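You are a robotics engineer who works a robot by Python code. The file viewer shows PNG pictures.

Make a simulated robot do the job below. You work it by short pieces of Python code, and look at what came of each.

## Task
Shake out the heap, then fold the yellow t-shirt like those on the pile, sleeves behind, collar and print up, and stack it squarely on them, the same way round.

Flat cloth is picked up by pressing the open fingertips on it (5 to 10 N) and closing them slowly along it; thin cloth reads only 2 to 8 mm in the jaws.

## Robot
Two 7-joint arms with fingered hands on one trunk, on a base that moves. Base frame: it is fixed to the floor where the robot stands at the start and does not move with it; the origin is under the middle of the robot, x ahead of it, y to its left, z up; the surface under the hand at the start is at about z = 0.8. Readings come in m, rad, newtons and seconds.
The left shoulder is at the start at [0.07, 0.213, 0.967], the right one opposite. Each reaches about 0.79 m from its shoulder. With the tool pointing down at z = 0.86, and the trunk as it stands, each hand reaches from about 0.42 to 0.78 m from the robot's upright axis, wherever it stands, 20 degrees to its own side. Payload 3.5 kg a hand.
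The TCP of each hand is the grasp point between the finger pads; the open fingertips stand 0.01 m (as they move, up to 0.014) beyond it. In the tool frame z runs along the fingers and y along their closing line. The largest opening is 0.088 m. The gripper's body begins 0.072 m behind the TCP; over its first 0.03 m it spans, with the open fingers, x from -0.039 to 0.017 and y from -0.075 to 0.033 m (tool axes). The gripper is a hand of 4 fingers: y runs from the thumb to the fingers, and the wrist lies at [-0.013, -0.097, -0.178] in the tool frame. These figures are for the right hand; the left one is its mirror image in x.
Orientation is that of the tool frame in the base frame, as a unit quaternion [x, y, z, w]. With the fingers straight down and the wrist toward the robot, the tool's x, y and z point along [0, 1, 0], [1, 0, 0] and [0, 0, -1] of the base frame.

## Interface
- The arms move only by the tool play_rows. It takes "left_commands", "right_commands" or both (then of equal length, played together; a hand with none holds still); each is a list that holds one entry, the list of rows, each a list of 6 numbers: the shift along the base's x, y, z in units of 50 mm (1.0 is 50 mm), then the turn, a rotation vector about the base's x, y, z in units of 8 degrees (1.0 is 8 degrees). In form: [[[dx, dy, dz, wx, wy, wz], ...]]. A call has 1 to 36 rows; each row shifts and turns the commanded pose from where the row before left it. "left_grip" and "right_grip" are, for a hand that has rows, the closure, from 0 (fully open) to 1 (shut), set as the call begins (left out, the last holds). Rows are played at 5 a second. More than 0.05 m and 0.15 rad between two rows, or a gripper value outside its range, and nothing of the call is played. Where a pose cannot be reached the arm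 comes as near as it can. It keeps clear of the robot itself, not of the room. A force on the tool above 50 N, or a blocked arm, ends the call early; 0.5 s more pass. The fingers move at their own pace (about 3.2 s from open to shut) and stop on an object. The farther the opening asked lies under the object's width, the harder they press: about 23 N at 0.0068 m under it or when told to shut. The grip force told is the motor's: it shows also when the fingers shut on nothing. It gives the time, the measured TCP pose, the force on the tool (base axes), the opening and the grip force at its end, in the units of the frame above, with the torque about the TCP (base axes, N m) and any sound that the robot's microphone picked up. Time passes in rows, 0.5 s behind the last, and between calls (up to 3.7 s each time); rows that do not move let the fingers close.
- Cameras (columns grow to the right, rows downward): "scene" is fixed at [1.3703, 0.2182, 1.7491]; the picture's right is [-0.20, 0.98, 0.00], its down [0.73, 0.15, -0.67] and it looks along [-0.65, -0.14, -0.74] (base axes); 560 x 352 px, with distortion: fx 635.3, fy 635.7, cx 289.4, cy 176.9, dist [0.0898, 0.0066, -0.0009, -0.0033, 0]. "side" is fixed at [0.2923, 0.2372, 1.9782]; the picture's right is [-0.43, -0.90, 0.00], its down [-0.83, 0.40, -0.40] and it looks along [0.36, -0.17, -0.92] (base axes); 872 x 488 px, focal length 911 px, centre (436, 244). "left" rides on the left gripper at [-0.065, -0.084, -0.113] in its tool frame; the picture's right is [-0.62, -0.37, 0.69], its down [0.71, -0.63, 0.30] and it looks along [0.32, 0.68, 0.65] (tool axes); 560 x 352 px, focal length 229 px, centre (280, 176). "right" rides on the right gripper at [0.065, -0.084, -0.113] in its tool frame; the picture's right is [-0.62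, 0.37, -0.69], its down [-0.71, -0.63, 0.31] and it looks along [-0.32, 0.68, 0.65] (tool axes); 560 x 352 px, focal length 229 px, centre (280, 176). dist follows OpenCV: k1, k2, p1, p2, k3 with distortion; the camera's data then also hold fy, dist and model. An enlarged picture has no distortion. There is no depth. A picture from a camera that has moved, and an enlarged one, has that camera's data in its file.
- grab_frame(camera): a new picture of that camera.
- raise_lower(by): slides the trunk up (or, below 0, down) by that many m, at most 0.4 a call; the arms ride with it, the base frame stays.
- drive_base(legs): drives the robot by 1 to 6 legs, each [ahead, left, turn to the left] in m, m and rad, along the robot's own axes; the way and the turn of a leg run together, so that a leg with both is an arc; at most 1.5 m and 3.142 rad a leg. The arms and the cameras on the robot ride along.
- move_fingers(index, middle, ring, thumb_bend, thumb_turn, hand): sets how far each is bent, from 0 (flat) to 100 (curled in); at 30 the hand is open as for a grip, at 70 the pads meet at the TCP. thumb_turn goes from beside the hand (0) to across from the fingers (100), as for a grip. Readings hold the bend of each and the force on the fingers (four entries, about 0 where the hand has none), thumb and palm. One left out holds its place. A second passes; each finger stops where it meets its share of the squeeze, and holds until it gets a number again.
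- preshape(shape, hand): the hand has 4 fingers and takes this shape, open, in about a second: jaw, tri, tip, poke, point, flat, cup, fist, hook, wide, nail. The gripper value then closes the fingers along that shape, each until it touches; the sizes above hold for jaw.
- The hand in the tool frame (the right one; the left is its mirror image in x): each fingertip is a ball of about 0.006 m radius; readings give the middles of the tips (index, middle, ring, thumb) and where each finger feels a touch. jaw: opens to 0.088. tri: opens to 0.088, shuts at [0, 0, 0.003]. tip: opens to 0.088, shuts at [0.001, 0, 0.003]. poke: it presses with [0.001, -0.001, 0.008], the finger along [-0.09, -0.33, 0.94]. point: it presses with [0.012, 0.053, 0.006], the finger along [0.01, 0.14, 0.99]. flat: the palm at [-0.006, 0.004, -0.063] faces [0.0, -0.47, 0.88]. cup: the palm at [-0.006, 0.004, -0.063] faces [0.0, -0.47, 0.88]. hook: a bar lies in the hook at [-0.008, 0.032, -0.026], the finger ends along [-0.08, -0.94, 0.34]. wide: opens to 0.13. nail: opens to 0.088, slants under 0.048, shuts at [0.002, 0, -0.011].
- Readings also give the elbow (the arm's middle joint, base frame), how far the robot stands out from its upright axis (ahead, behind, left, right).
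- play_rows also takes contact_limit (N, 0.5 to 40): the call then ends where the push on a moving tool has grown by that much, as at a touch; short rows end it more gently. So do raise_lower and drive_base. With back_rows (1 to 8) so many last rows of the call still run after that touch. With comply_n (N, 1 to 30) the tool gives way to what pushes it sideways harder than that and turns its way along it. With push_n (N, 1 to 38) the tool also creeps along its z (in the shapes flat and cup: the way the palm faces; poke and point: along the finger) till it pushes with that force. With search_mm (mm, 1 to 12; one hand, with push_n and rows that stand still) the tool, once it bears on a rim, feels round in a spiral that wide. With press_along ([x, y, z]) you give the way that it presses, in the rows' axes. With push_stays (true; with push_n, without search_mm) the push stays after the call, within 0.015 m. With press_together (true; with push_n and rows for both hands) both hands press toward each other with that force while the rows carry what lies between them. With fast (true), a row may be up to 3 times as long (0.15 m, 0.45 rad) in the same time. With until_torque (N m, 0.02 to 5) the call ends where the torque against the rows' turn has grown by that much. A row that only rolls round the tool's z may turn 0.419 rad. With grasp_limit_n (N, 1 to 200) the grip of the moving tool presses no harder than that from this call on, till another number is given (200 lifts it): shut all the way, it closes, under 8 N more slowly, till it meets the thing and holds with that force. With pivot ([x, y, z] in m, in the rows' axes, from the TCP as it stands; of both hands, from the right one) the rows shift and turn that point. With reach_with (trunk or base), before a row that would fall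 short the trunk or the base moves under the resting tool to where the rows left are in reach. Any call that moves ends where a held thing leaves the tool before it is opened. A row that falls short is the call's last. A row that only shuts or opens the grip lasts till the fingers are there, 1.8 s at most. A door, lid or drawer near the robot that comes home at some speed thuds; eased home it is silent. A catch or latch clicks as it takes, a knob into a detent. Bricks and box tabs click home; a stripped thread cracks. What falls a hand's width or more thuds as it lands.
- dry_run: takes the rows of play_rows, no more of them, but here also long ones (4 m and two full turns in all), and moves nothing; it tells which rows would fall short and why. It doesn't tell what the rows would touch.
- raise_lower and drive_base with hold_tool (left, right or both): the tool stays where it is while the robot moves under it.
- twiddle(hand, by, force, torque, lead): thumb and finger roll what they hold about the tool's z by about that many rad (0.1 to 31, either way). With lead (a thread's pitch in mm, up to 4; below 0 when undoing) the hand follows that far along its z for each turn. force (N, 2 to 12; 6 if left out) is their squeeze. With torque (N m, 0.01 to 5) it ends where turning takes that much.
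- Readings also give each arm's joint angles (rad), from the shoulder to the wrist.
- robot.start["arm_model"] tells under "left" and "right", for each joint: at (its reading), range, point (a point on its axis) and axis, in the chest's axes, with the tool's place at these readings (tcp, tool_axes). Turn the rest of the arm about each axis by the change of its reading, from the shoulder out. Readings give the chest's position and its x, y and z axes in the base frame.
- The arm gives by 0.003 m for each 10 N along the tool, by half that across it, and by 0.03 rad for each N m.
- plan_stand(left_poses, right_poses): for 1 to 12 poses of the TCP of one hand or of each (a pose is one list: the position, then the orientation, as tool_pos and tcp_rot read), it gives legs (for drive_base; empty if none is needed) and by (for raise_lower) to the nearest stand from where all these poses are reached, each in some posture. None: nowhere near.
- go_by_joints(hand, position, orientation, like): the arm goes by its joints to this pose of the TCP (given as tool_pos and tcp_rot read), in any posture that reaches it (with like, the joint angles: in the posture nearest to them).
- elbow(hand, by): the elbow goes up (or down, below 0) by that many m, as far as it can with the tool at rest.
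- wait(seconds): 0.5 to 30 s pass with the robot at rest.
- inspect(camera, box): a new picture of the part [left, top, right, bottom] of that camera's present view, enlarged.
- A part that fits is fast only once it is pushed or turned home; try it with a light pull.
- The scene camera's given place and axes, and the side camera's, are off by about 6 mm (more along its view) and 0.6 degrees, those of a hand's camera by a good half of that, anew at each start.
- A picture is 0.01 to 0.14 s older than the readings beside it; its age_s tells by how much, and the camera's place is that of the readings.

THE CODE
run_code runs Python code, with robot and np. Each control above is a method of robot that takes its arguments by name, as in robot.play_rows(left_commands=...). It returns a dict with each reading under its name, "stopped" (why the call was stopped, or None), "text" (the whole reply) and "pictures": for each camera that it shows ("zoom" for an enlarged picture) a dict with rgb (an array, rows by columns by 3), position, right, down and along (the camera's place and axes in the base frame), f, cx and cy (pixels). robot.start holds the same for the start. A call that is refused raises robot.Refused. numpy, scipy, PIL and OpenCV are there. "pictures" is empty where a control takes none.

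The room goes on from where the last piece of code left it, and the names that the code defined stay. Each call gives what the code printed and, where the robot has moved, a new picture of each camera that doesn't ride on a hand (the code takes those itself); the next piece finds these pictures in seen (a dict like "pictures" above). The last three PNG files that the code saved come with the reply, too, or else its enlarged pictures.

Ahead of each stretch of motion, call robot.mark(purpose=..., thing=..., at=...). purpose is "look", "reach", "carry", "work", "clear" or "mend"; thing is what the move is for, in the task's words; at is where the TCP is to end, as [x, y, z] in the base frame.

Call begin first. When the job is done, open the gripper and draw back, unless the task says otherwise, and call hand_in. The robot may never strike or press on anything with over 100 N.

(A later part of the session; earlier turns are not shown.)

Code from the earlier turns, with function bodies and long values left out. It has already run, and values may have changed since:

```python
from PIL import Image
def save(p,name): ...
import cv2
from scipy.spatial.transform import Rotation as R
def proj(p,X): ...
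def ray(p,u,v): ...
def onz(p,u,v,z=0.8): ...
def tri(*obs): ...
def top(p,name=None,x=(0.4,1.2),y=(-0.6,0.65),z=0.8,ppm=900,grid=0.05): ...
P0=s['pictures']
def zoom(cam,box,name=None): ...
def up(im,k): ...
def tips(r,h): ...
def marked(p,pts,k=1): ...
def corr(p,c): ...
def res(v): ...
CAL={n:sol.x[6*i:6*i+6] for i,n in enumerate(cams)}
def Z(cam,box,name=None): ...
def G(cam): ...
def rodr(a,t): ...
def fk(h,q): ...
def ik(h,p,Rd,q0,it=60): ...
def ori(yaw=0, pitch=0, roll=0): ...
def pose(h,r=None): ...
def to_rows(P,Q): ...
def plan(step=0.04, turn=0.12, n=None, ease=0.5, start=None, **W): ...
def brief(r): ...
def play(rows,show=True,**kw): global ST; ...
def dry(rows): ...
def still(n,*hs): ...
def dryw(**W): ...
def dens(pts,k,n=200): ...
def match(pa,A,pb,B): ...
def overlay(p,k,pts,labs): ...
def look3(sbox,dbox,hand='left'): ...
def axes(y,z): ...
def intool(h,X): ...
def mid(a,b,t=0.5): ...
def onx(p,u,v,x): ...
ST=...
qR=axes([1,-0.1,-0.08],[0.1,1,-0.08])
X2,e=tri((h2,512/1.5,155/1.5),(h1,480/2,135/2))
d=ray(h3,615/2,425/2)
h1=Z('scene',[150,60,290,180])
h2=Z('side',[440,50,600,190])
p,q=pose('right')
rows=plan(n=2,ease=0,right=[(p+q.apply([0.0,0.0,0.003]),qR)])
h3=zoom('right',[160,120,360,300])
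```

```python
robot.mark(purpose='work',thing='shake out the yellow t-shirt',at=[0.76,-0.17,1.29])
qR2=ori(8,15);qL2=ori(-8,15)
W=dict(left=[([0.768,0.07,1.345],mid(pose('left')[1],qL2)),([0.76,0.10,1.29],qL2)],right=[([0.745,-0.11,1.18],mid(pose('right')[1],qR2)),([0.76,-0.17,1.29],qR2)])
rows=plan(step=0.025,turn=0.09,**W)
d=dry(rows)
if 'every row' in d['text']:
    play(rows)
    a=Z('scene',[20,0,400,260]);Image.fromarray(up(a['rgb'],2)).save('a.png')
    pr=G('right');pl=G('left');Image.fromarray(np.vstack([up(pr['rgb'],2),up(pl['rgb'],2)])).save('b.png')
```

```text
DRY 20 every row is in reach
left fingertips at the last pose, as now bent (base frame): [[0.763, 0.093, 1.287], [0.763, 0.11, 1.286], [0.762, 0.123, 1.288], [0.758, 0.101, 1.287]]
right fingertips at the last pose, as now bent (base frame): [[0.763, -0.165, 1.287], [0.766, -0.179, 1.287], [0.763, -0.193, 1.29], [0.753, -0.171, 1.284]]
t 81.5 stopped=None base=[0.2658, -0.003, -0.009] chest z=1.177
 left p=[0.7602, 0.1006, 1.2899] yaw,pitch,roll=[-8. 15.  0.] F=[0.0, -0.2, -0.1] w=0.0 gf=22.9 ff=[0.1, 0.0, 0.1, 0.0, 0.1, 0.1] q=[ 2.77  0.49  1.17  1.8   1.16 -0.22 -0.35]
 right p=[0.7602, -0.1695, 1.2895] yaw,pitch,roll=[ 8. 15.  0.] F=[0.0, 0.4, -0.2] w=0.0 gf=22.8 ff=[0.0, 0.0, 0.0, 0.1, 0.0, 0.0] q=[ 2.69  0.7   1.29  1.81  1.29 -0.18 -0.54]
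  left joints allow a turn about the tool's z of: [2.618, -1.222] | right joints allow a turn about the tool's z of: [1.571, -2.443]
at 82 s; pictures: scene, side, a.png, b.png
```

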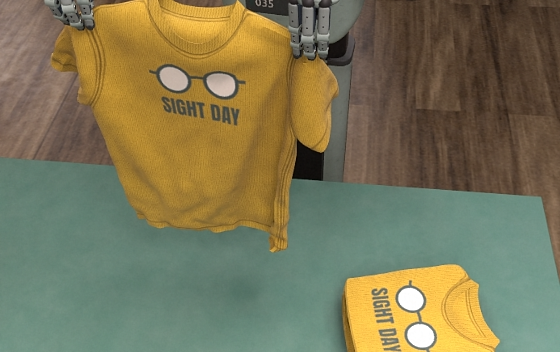

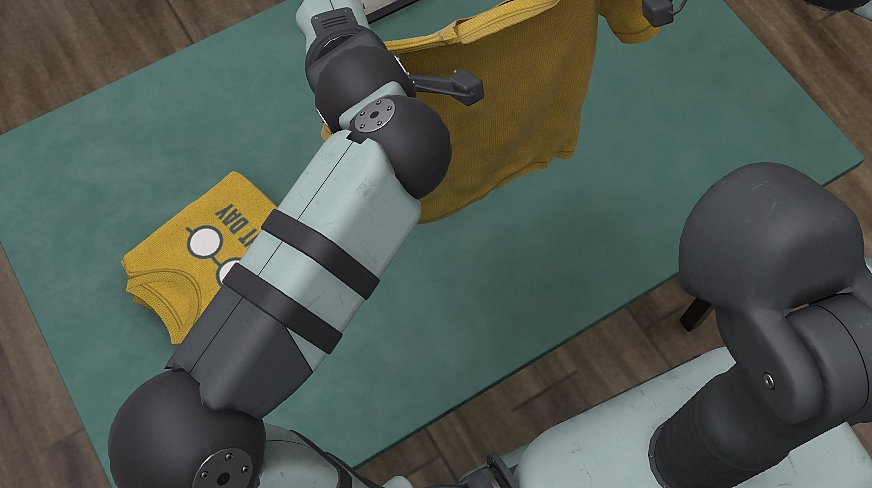

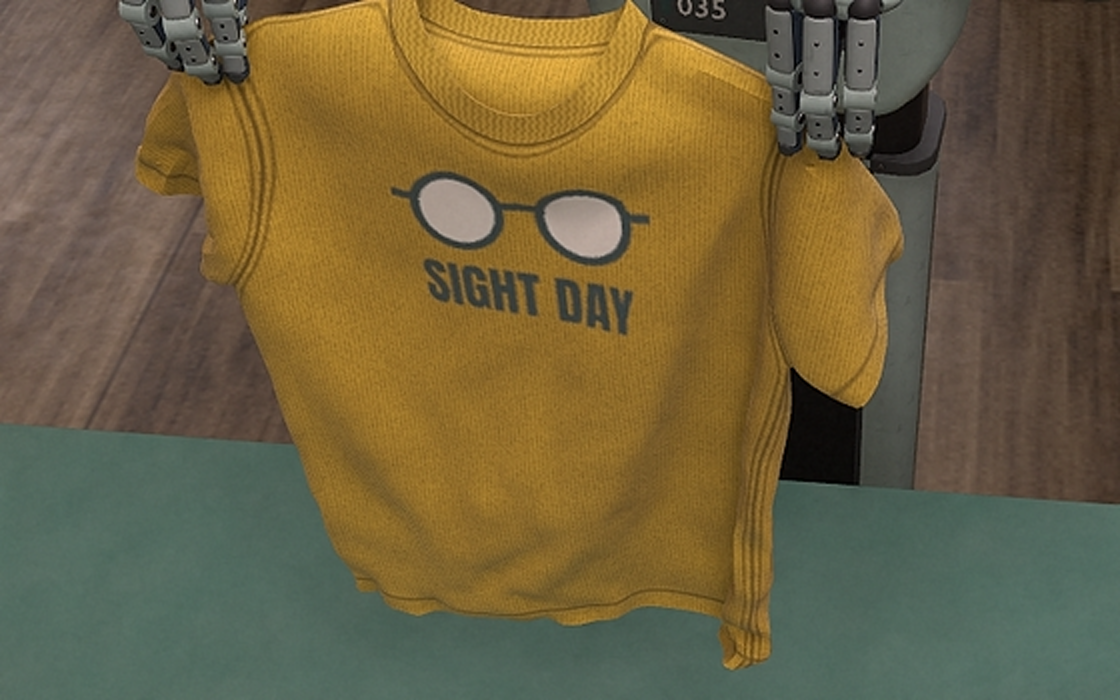

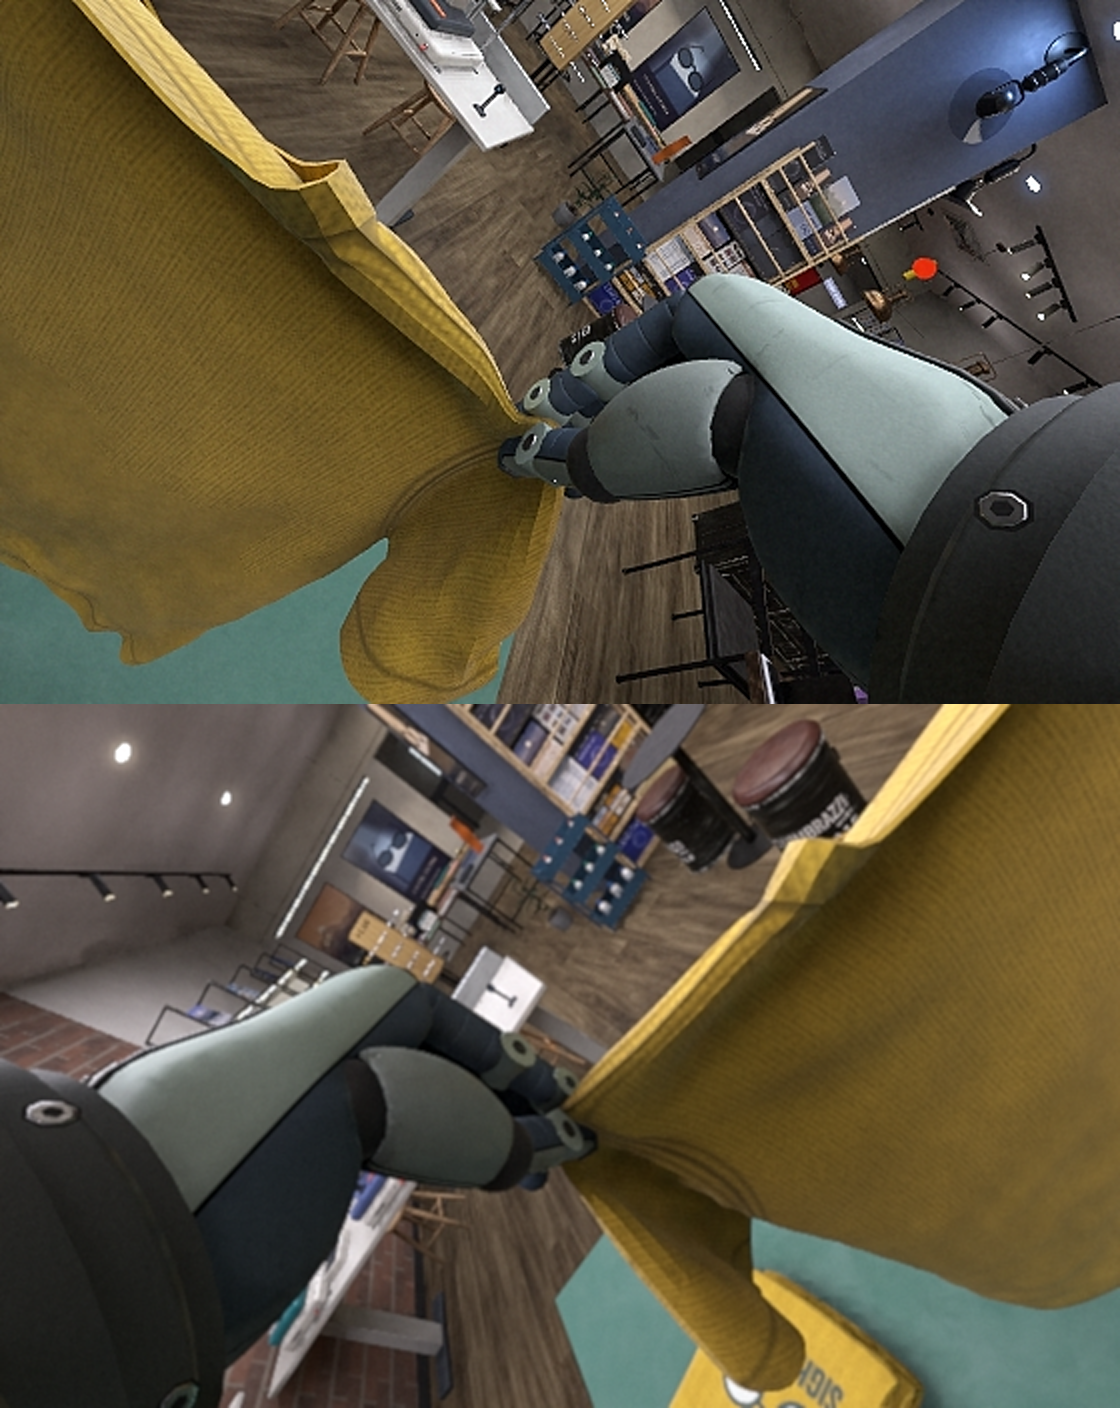

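```python
seq=[(-0.02,0.045),(0.045,-0.085),(0,0),(-0.045,0.085),(0.045,-0.085),(0,0),(-0.045,0.085),(0.045,-0.085),(0,0),(-0.025,0.04),(0,0),(0,0)]
rows={h:[[dx/0.05,(sg*0.002/0.05 if i==0 else 0),dz/0.05,0,0,0] for i,(dx,dz) in enumerate(seq)] for h,sg in(('left',1),('right',-1))}
d=dry(rows)
if 'every row' in d['text']:
    play(rows,fast=True)
    ST=robot.wait(seconds=1.0)
    a=Z('scene',[20,0,400,270]);Image.fromarray(up(a['rgb'],2)).save('a.png')
    pr=G('right');pl=G('left');Image.fromarray(np.vstack([up(pr['rgb'],2),up(pl['rgb'],2)])).save('b.png')
```

```text
DRY 12 every row is in reach
left fingertips at the last pose, as now bent (base frame): [[0.763, 0.094, 1.287], [0.763, 0.112, 1.286], [0.762, 0.125, 1.288], [0.758, 0.103, 1.287]]
right fingertips at the last pose, as now bent (base frame): [[0.762, -0.166, 1.288], [0.766, -0.177, 1.287], [0.763, -0.195, 1.29], [0.755, -0.173, 1.284]]
t 86.1 stopped=None base=[0.2659, -0.003, -0.009] chest z=1.176
 left p=[0.764, 0.1016, 1.2882] yaw,pitch,roll=[-8. 15.  0.] F=[0.2, -0.2, 0.0] w=0.0 gf=23.2 ff=[0.0, 0.0, 0.0, 0.0, 0.0, 0.0] q=[ 2.75  0.5   1.18  1.79  1.17 -0.21 -0.36]
 right p=[0.7642, -0.1727, 1.2882] yaw,pitch,roll=[ 8. 15. -0.] F=[-0.1, 0.3, 0.2] w=0.0 gf=22.7 ff=[0.0, 0.0, 0.1, 0.1, 0.1, 0.0] q=[ 2.73  0.69  1.22  1.8   1.24 -0.2  -0.55]
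  left joints allow a turn about the tool's z of: [2.618, -1.222] | right joints allow a turn about the tool's z of: [1.571, -2.443]
at 88 s; pictures: scene, side, a.png, b.png
```

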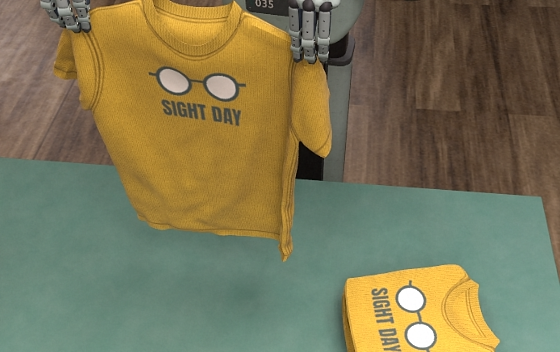

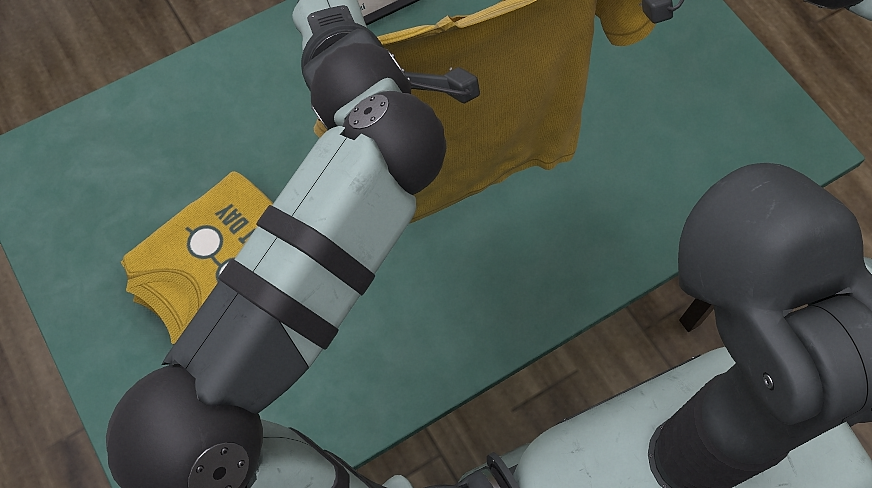

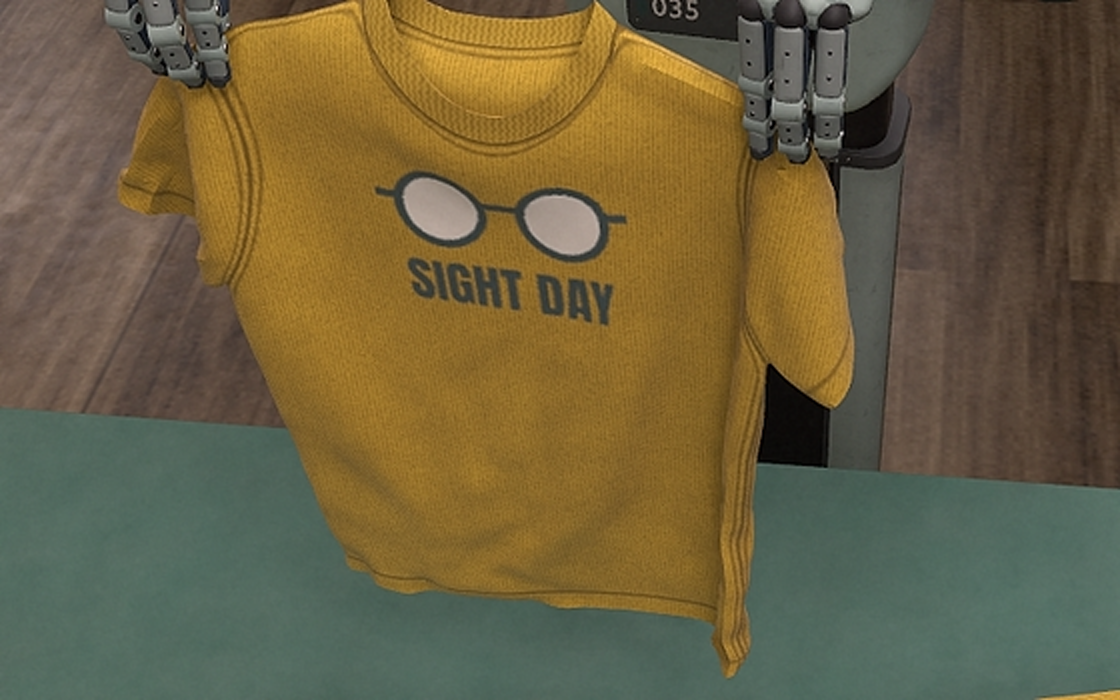

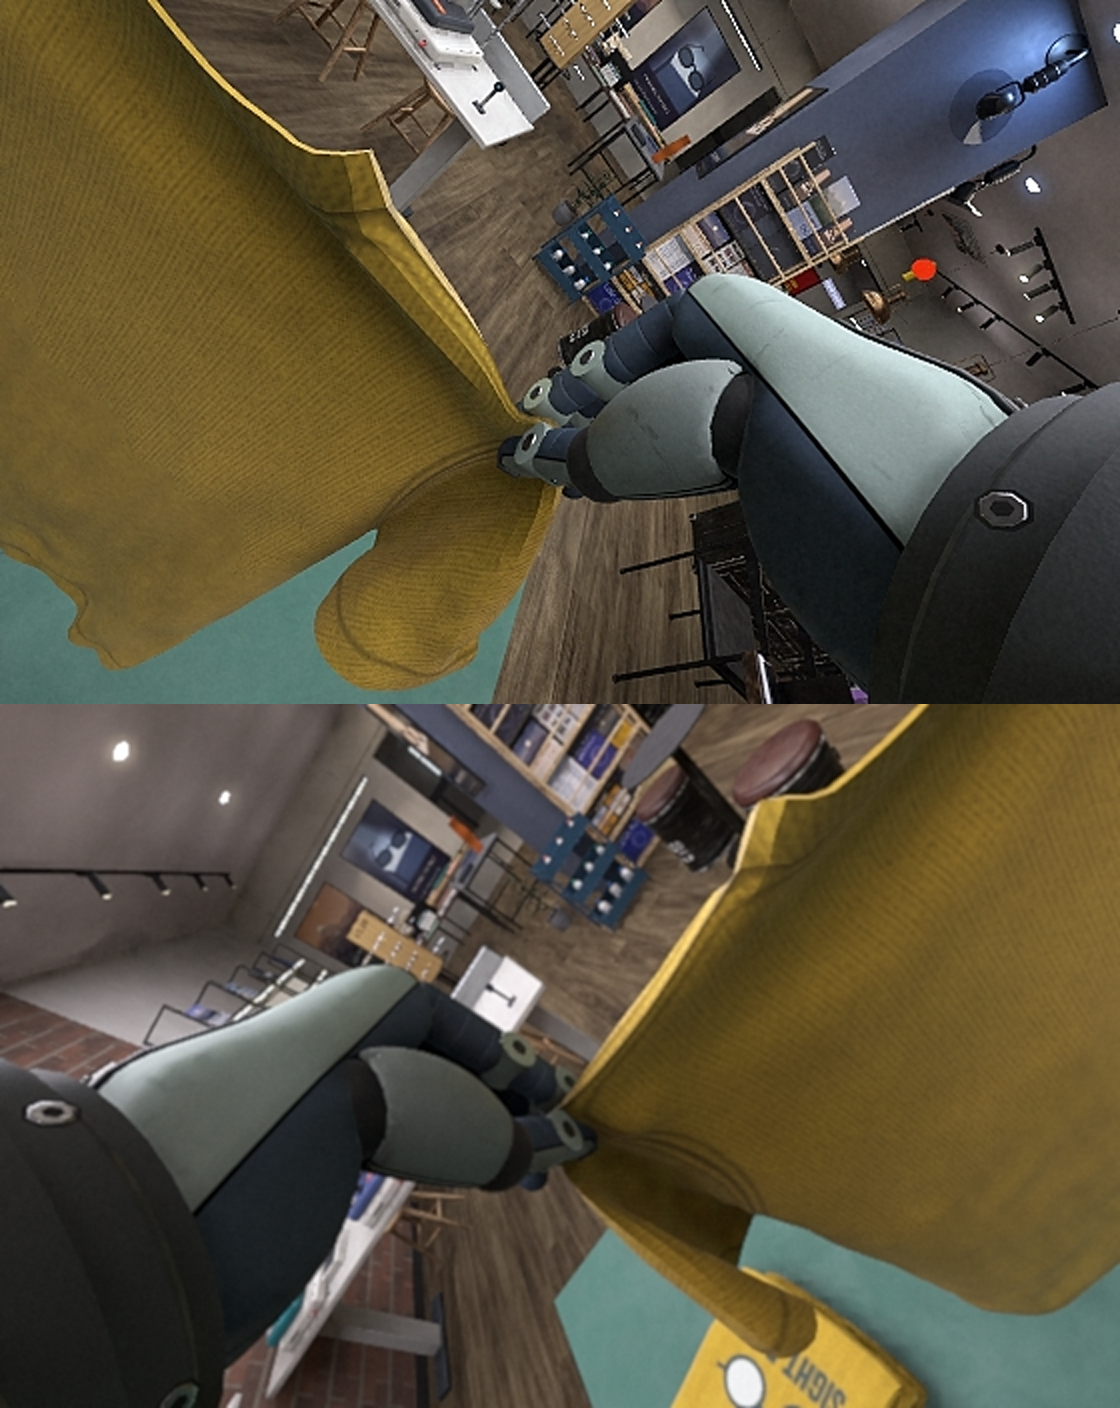

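```python
sc0=corr(P0['scene'],CAL['scene'])
def line_xy(p,u,v):
    d=ray(p,u,v);return p['position'],d
# column edges at the start
for nm,(u,v) in dict(colR=(288,130),colL=(355,130),slotR=(303,130),slotL=(338,130)).items():
    o,d=line_xy(sc0,u,v);print(nm,[np.round(o+d*(x-o[0])/d[0],3) for x in(0.1,0.05,0,-0.05,-0.1)])
for z in(0.15,0.2,0.25,0.3):
    print(z,[np.round(onz(sc0,u,v,z)[:2],3) for u,v in[(235,173),(243,145),(272,125),(357,128),(387,152),(396,185)]])
print('left foot',onz(P0['left'],385,295,0.02),onz(P0['left'],255,310,0.02))
print('right foot',onz(P0['right'],737-560,298,0.02),onz(corr(P0['side'],CAL['side']),685,328,0.02))
z0=P0['left']['rgb'];Image.fromarray(np.vstack([up(P0['left']['rgb'],2),up(P0['right']['rgb'],2)])).save('a.png')
```

```text
colR [array([ 0.1  , -0.064,  0.508]), array([ 0.05 , -0.075,  0.459]), array([ 0.   , -0.086,  0.41 ]), array([-0.05 , -0.097,  0.361]), array([-0.1  , -0.108,  0.312])]
colL [array([0.1  , 0.123, 0.543]), array([0.05 , 0.12 , 0.496]), array([0.   , 0.116, 0.448]), array([-0.05 ,  0.113,  0.401]), array([-0.1  ,  0.109,  0.353])]
slotR [array([ 0.1  , -0.021,  0.516]), array([ 0.05 , -0.03 ,  0.467]), array([ 0.   , -0.04 ,  0.419]), array([-0.05 , -0.049,  0.37 ]), array([-0.1  , -0.058,  0.321])]
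slotL [array([0.1  , 0.077, 0.534]), array([0.05 , 0.072, 0.487]), array([0.   , 0.066, 0.439]), array([-0.05 ,  0.061,  0.391]), array([-0.1  ,  0.055,  0.343])]
0.15 [array([-0.023, -0.277]), array([-0.158, -0.285]), array([-0.28 , -0.207]), array([-0.326,  0.099]), array([-0.226,  0.219]), array([-0.078,  0.264])]
0.2 [array([ 0.021, -0.262]), array([-0.111, -0.269]), array([-0.228, -0.194]), array([-0.273,  0.103]), array([-0.176,  0.218]), array([-0.033,  0.263])]
0.25 [array([ 0.064, -0.246]), array([-0.063, -0.253]), array([-0.176, -0.181]), array([-0.22 ,  0.106]), array([-0.126,  0.218]), array([0.012, 0.261])]
0.3 [array([ 0.108, -0.231]), array([-0.015, -0.238]), array([-0.125, -0.167]), array([-0.167,  0.11 ]), array([-0.076,  0.218]), array([0.058, 0.26 ])]
left foot [0.523  0.4647 0.02  ] [0.856  1.2341 0.02  ]
right foot [ 0.6296 -0.5462  0.02  ] [ 0.6276 -0.5454  0.02  ]
at 88 s; pictures: a.png
```

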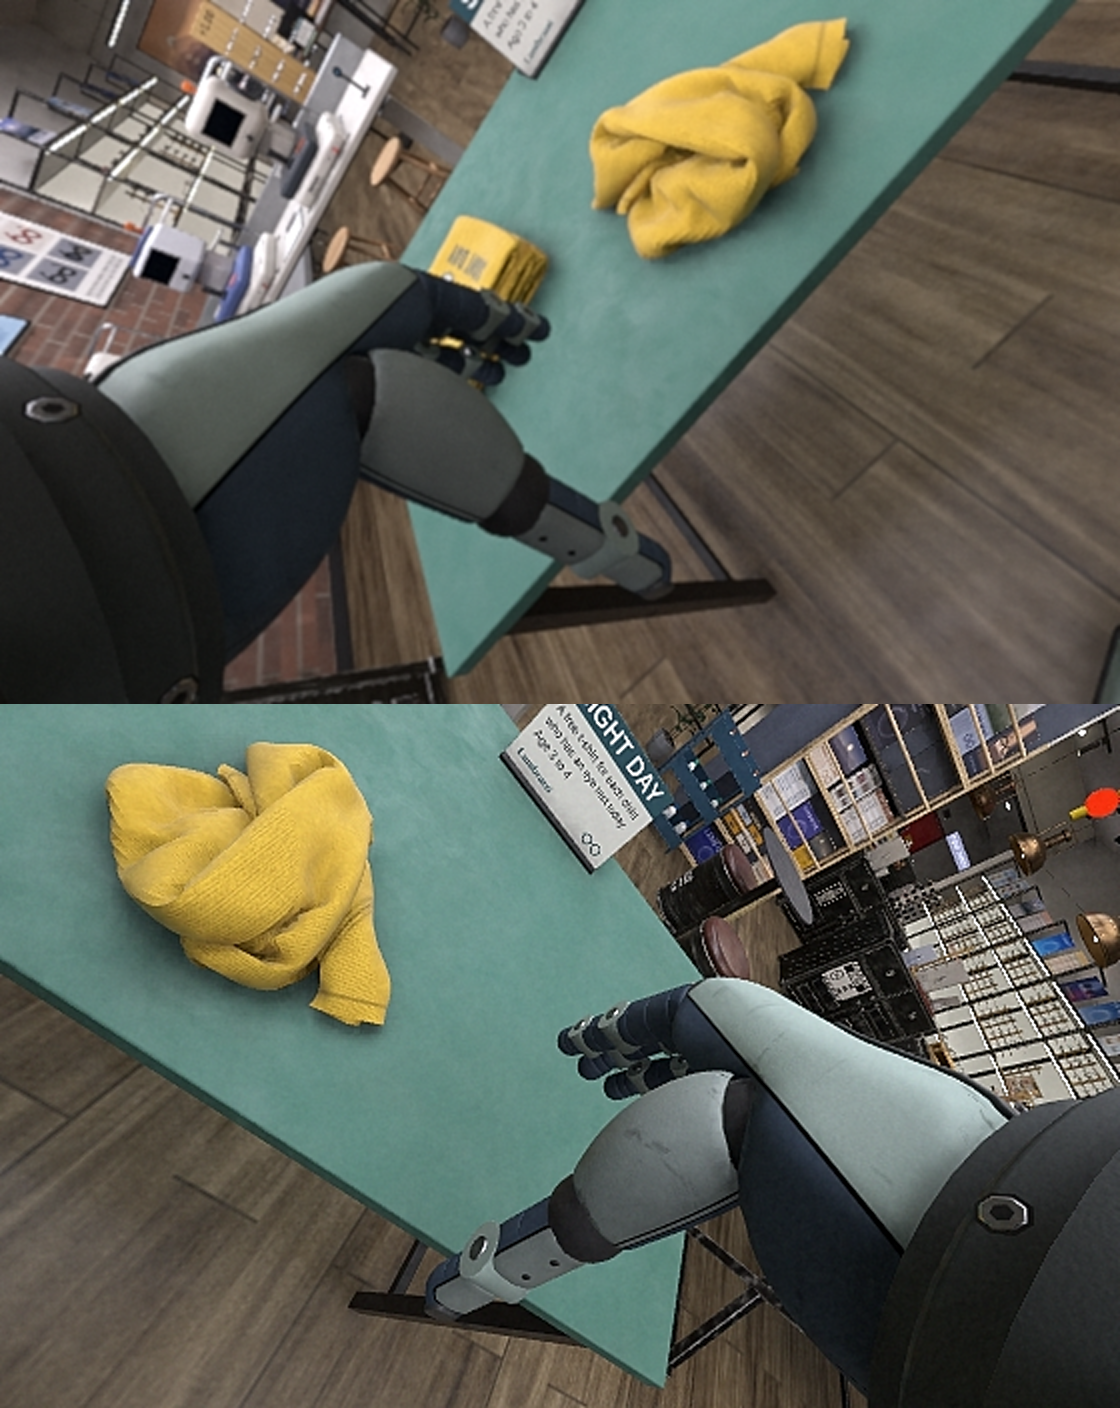

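```python
a_=Z('scene',[20,0,400,270]);b_=Z('side',[340,0,700,240]);Image.fromarray(up(b_['rgb'],1.5)).save('a.png')
for nm,(u,v) in dict(hemR=(347,565),hemM=(520,600),hemL=(716,620),hemLc=(730,677)).items(): print(nm,onx(a_,u/2,v/2,0.745),onx(a_,u/2,v/2,0.765),onx(a_,u/2,v/2,0.80))
def base_now():
    b=ST['robot x, y, heading'];c=ST['chest position'];ax=ST['chest axes'][0]
    return np.array([c[0],c[1],np.degrees(np.arctan2(ax[1],ax[0]))])
def virt(B,w,dz=0):
    b=base_now();Rm=R.from_euler('z',b[2]-B[2],degrees=True)
    return [(Rm.apply(np.array(p)-[B[0],B[1],dz])+[b[0],b[1],0],Rm*q) for p,q in w]
def dryv(B,dz=0,**W): 
    r=robot.dry_run(**{h+'_commands':[(lambda w:to_rows([pose(h)[0]]+[a for a,b in w],[pose(h)[1]]+[b for a,b in w]))(virt(B,w,dz))] for h,w in W.items()})
    print('DRYV',B,' | '.join(l for l in r['text'].split('\n') if 'fingertips' not in l));return r
def frame(ang):
    t=np.radians(ang);return np.array([np.cos(t),np.sin(t),0]),np.array([-np.sin(t),np.cos(t),0])
A,Bv=frame(-65);M0=np.array([0.70,0.07,0])
def pair(s_,z,yl,yr,pl=0,pr=0,hw=0.137,rl=0,rr=0):
    m=M0+s_*A+[0,0,z];return (m+hw*Bv,ori(yl,pl,rl)),(m-hw*Bv,ori(yr,pr,rr))
def WW(ps): return dict(left=[p[0] for p in ps],right=[p[1] for p in ps])
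for B1 in ([0.247,0.2,-30],[0.25,0.24,-35],[0.26,0.28,-42]):
    dryv(B1,**WW([pair(0,1.22,-35,-55,15,15),pair(0.1,1.09,-35,-60,5,5),pair(0.2,0.96,-35,-65,0,0)]))
for B2 in ([0.38,0.05,-30],[0.37,0.08,-35],[0.38,0.11,-42]):
    dryv(B2,**WW([pair(0.38,0.96,-35,-65,0,0),pair(0.42,0.83,-40,-65,-10,-10)]))
```

```text
hemR [ 0.745  -0.1906  0.8748] [ 0.765  -0.1775  0.9028] [ 0.8    -0.1546  0.9519]
hemM [ 0.745  -0.0705  0.868 ] [ 0.765  -0.0613  0.8963] [ 0.8    -0.0452  0.9457]
hemL [0.745  0.0629 0.8821] [0.765  0.0678 0.9099] [0.8    0.0763 0.9586]
hemLc [0.745  0.0714 0.8203] [0.765  0.076  0.8501] [0.8    0.0841 0.9023]
DRYV [0.247, 0.2, -30] every row is in reach
DRYV [0.25, 0.24, -35] every row is in reach
DRYV [0.26, 0.28, -42] every row is in reach
DRYV [0.38, 0.05, -30] left hand would fall short: row 2 (row 2: the arm is stretched; short by 0.009 m and 0.017 rad; the last pose is in reach with the trunk moved by -0.05 m; with reach_with the robot looks for a place from which the rows are in reach)
DRYV [0.37, 0.08, -35] left hand would fall short: row 2 (row 2: the arm is stretched; short by 0.02 m and 0.035 rad; the last pose is in reach with the trunk moved by -0.1 m; with reach_with the robot looks for a place from which the rows are in reach)
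DRYV [0.38, 0.11, -42] every row is in reach
at 89 s; pictures: scene, side, a.png
```

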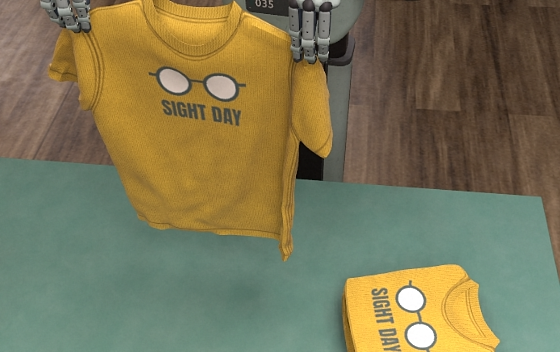

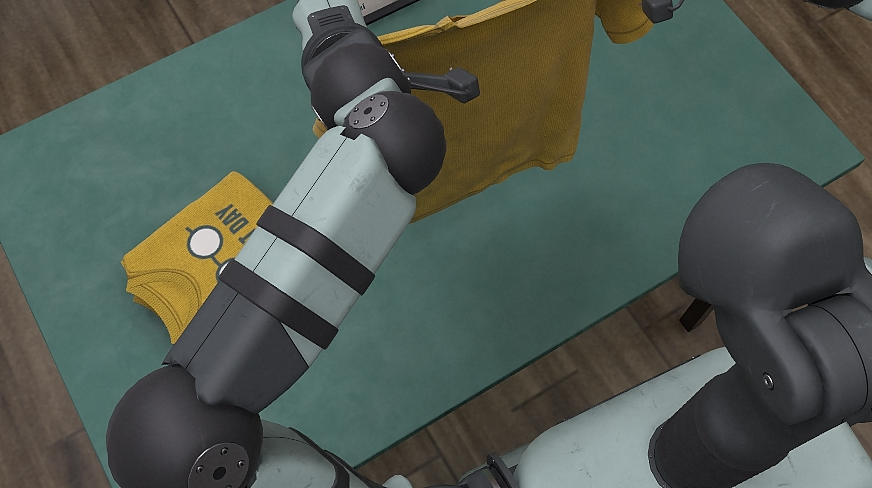

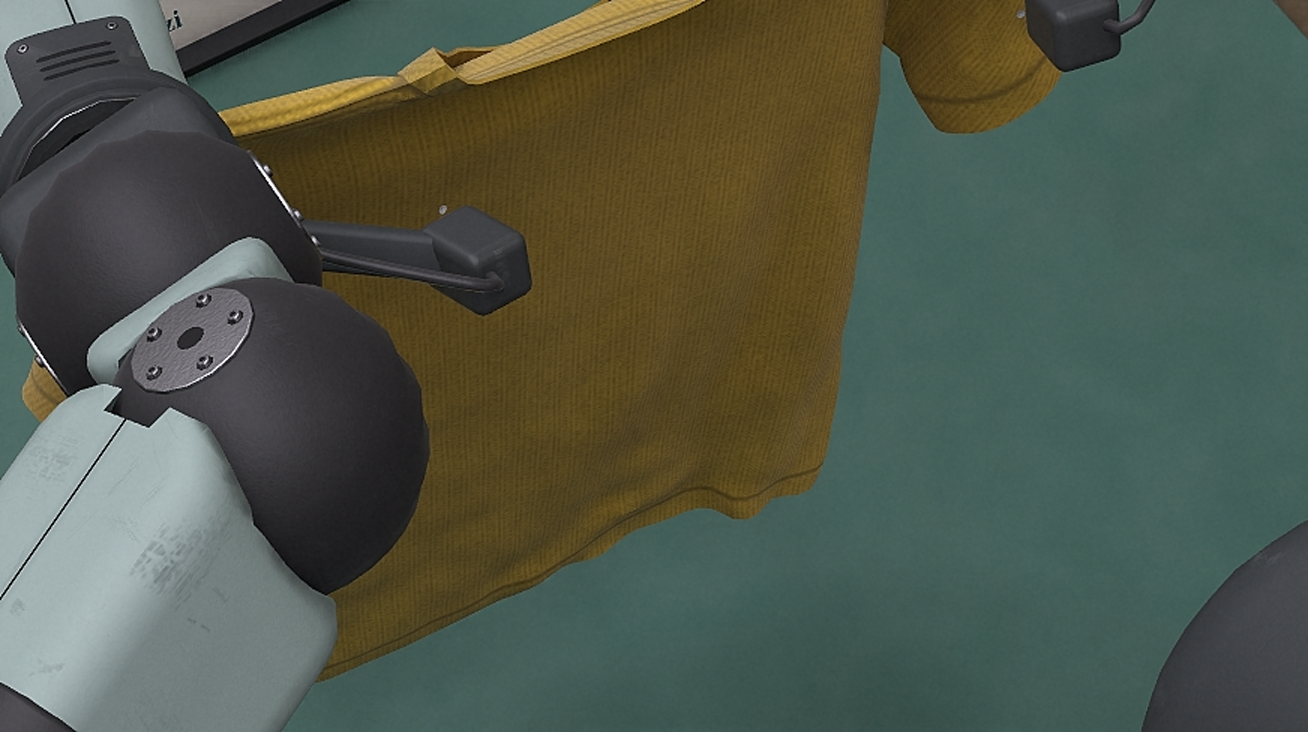

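```python
M0=np.array([0.71,0.07,0])
B1=[0.28,0.21,-40];B2=[0.385,0.04,-38]
ph1=[pair(0,1.25,-35,-62,15,15),pair(0.06,1.16,-35,-65,10,10),pair(0.21,1.01,-38,-68,3,3)]
ph3=[pair(0.21,1.01,-38,-68,3,3),pair(0.36,0.885,-45,-70,-5,-5),pair(0.435,0.822,-50,-72,-12,-12)]
dryv(B1,**WW(ph1));dryv(B2,**WW(ph3))
dryv([(a+b)/2 for a,b in zip(B1,B2)],**WW(ph3[:1]))
print(np.linalg.norm(np.array(B1[:2])-[0.523,0.465]),ph3[-1][0][0],ph3[-1][1][0])
```

```text
DRYV [0.28, 0.21, -40] right hand would fall short: row 1 (row 1: joint 1, 5 at its end (1 is at the shoulder); short by 0.03 m and 0.07 rad; another posture of the arm reaches the last pose; with reach_with the robot looks for a place from which the rows are in reach)
DRYV [0.385, 0.04, -38] every row is in reach
DRYV [0.3325, 0.125, -39.0] every row is in reach
0.35224139450098707 [ 1.018  -0.2663  0.822 ] [ 0.7697 -0.3821  0.822 ]
at 89 s; pictures: scene, side
```

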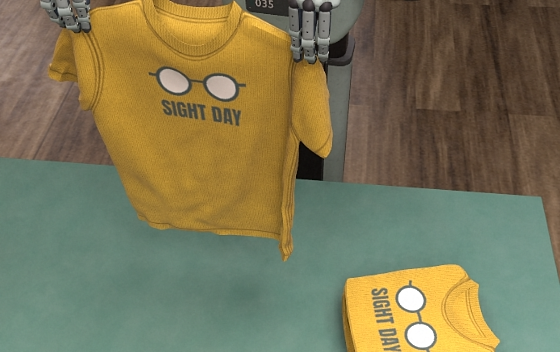

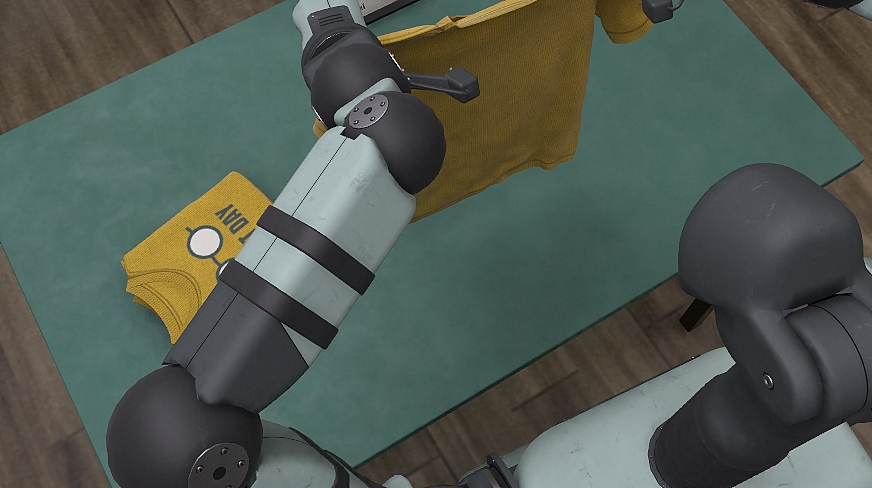

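```python
B1=[0.255,0.225,-38]
ph1=[pair(0,1.235,-33,-60,20,20),pair(0.06,1.16,-35,-65,10,10),pair(0.20,1.02,-38,-68,3,3)]
d=dryv(B1,**WW(ph1))
def leg_to(B):
    b=base_now();th=np.radians(B[2]-b[2])
    v=R.from_euler('z',-np.radians(b[2])-th/2).apply([B[0]-b[0],B[1]-b[1],0])/np.sinc(th/2/np.pi)
    return [float(v[0]),float(v[1]),float(th)]
print(base_now(),leg_to(B1))
if 'every row' in d['text']:
    robot.mark(purpose='carry',thing='yellow t-shirt, to lay it face down',at=list(map(float,ph1[0][1][0])))
    ST=robot.drive_base(legs=[leg_to(B1)]);brief(ST);print(base_now())
```

```text
DRYV [0.255, 0.225, -38] every row is in reach
[ 0.2705 -0.0008 -0.2578] [-0.09026069732569184, 0.2120662872871761, -0.6587251461324762]
t 91.3 stopped=None base=[0.2506, 0.229, -0.653] chest z=1.176
 left p=[0.7088, 0.0064, 1.2878] yaw,pitch,roll=[-45.  15.   0.] F=[0.2, -0.3, -0.3] w=0.0 gf=22.8 ff=[0.0, 0.0, 0.1, 0.0, 0.1, 0.1] q=[ 2.75  0.5   1.18  1.79  1.17 -0.21 -0.36]
 right p=[0.5424, -0.2121, 1.2882] yaw,pitch,roll=[-29.  15.  -0.] F=[0.4, 0.3, -0.4] w=0.0 gf=23.2 ff=[0.0, 0.1, 0.0, 0.0, 0.0, 0.0] q=[ 2.73  0.69  1.22  1.8   1.24 -0.2  -0.55]
  
[  0.2534   0.2233 -37.5323]
at 91 s; pictures: scene, side
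```

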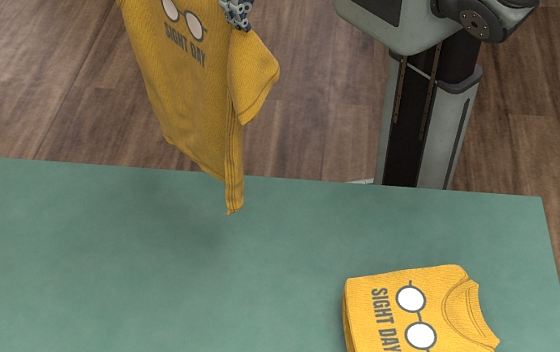

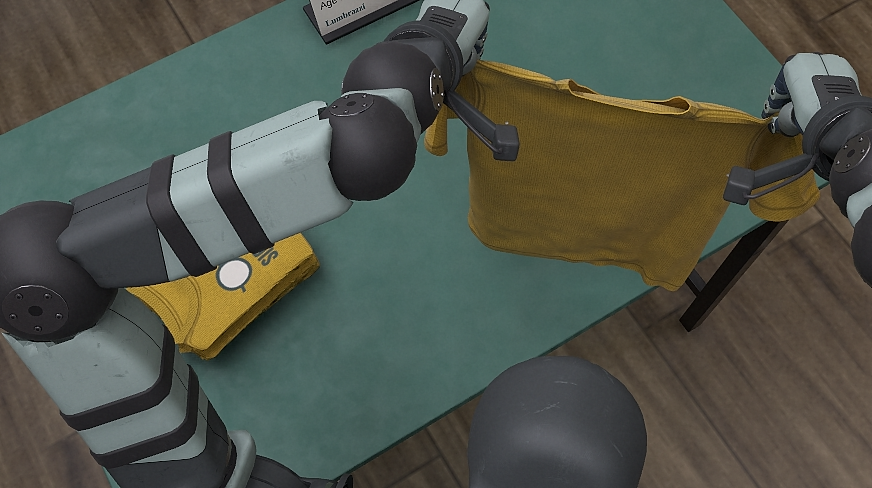

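```python
st=pair(0,1.24,-30,-60,20,20)
rows=plan(step=0.022,turn=0.07,**WW([st]))
d=dry(rows)
if 'every row' in d['text']:
    play(rows)
    a=Z('scene',[130,0,460,300]);Image.fromarray(up(a['rgb'],2)).save('a.png')
    pr=G('right');pl=G('left');Image.fromarray(np.vstack([up(pr['rgb'],2),up(pl['rgb'],2)])).save('b.png')
```

```text
DRY 13 every row is in reach
left fingertips at the last pose, as now bent (base frame): [[0.831, 0.123, 1.239], [0.837, 0.138, 1.238], [0.841, 0.151, 1.241], [0.829, 0.132, 1.239]]
right fingertips at the last pose, as now bent (base frame): [[0.589, 0.016, 1.24], [0.58, 0.008, 1.239], [0.562, 0.004, 1.241], [0.579, 0.019, 1.236]]
t 98.4 stopped=None base=[0.2506, 0.229, -0.653] chest z=1.176
 left p=[0.831, 0.1313, 1.2423] yaw,pitch,roll=[-30.  20.  -0.] F=[0.3, 0.1, 0.0] w=0.0 gf=23.1 ff=[0.0, 0.1, 0.0, 0.1, 0.0, 0.1] q=[ 2.81  0.86  0.96  1.96  1.21  0.07 -0.45]
 right p=[0.5875, 0.0133, 1.2392] yaw,pitch,roll=[-60.  20.  -0.] F=[0.2, 0.3, -0.3] w=0.0 gf=23.4 ff=[0.0, 0.1, 0.0, 0.0, 0.0, 0.0] q=[ 2.96 -0.24  1.29  1.72  1.46 -0.48  0.49]
  left joints allow a turn about the tool's z of: [4.014, -1.571] | right joints allow a turn about the tool's z of: [0.0, -3.665]
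at 99 s; pictures: scene, side, a.png, b.png
```

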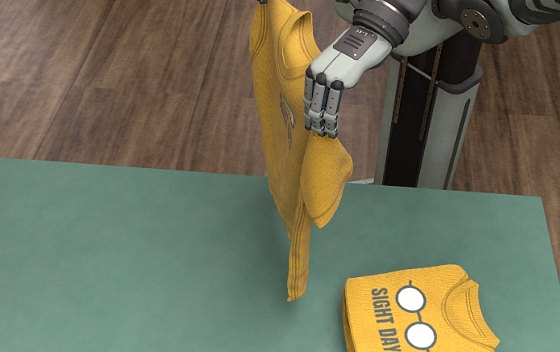

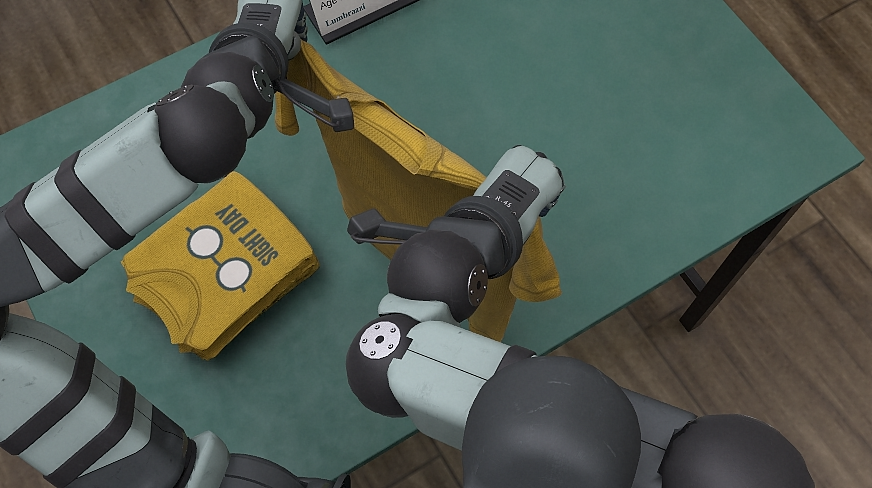

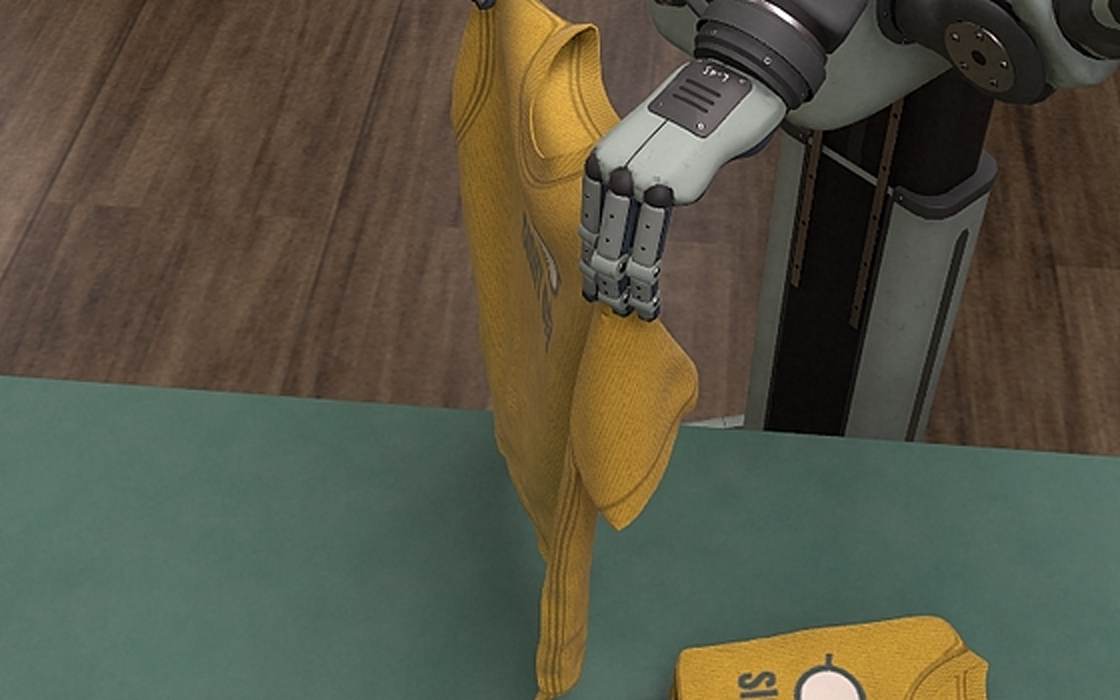

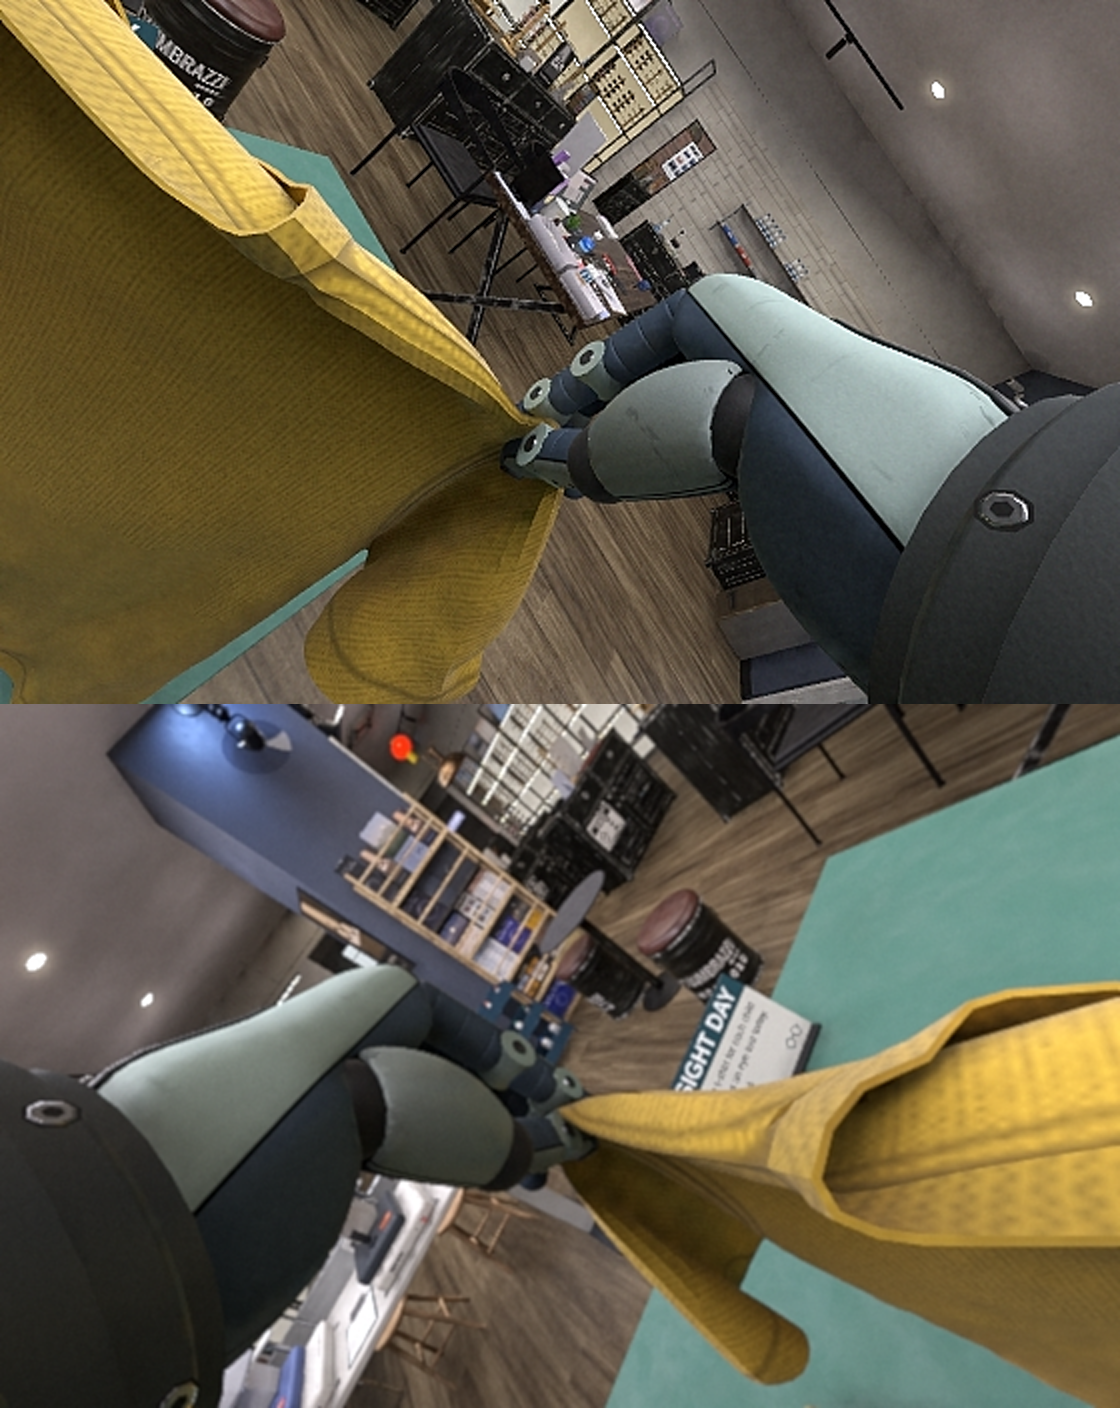

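```python
robot.mark(purpose='work',thing='lay the yellow t-shirt flat, face down',at=[0.77,-0.38,0.82])
ph1=[pair(0.07,1.165,-32,-65,10,10),pair(0.205,1.03,-38,-68,3,3)]
rows=plan(step=0.025,turn=0.07,**WW(ph1))
d=dry(rows)
if 'every row' in d['text']:
    play(rows)
    a=Z('scene',[100,60,400,330]);Image.fromarray(up(a['rgb'],2)).save('a.png')
    b=Z('side',[300,80,680,420]);Image.fromarray(up(b['rgb'],1.5)).save('b.png')
```

```text
DRY 14 every row is in reach
left fingertips at the last pose, as now bent (base frame): [[0.919, -0.066, 1.026], [0.927, -0.051, 1.026], [0.933, -0.04, 1.029], [0.919, -0.056, 1.028]]
right fingertips at the last pose, as now bent (base frame): [[0.674, -0.172, 1.03], [0.664, -0.179, 1.029], [0.646, -0.179, 1.033], [0.664, -0.167, 1.029]]
t 102.9 stopped=None base=[0.2506, 0.229, -0.653] chest z=1.176
 left p=[0.92, -0.0589, 1.0305] yaw,pitch,roll=[-38.   3.   0.] F=[-0.2, -0.2, 0.4] w=0.0 gf=23.3 ff=[0.0, 0.1, 0.0, 0.0, 0.0, 0.1] q=[ 2.03  0.3   0.86  1.05  0.76 -0.14 -0.67]
 right p=[0.6681, -0.1717, 1.0326] yaw,pitch,roll=[-68.   3.  -0.] F=[0.4, 0.3, 0.0] w=0.0 gf=23.1 ff=[0.0, 0.0, 0.0, 0.0, 0.0, 0.0] q=[ 2.31 -0.13  0.78  1.51  1.11 -0.16  0.46]
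  left joints allow a turn about the tool's z of: [1.047, -0.698] | right joints allow a turn about the tool's z of: [0.349, -2.967]
at 103 s; pictures: scene, side, a.png, b.png
```

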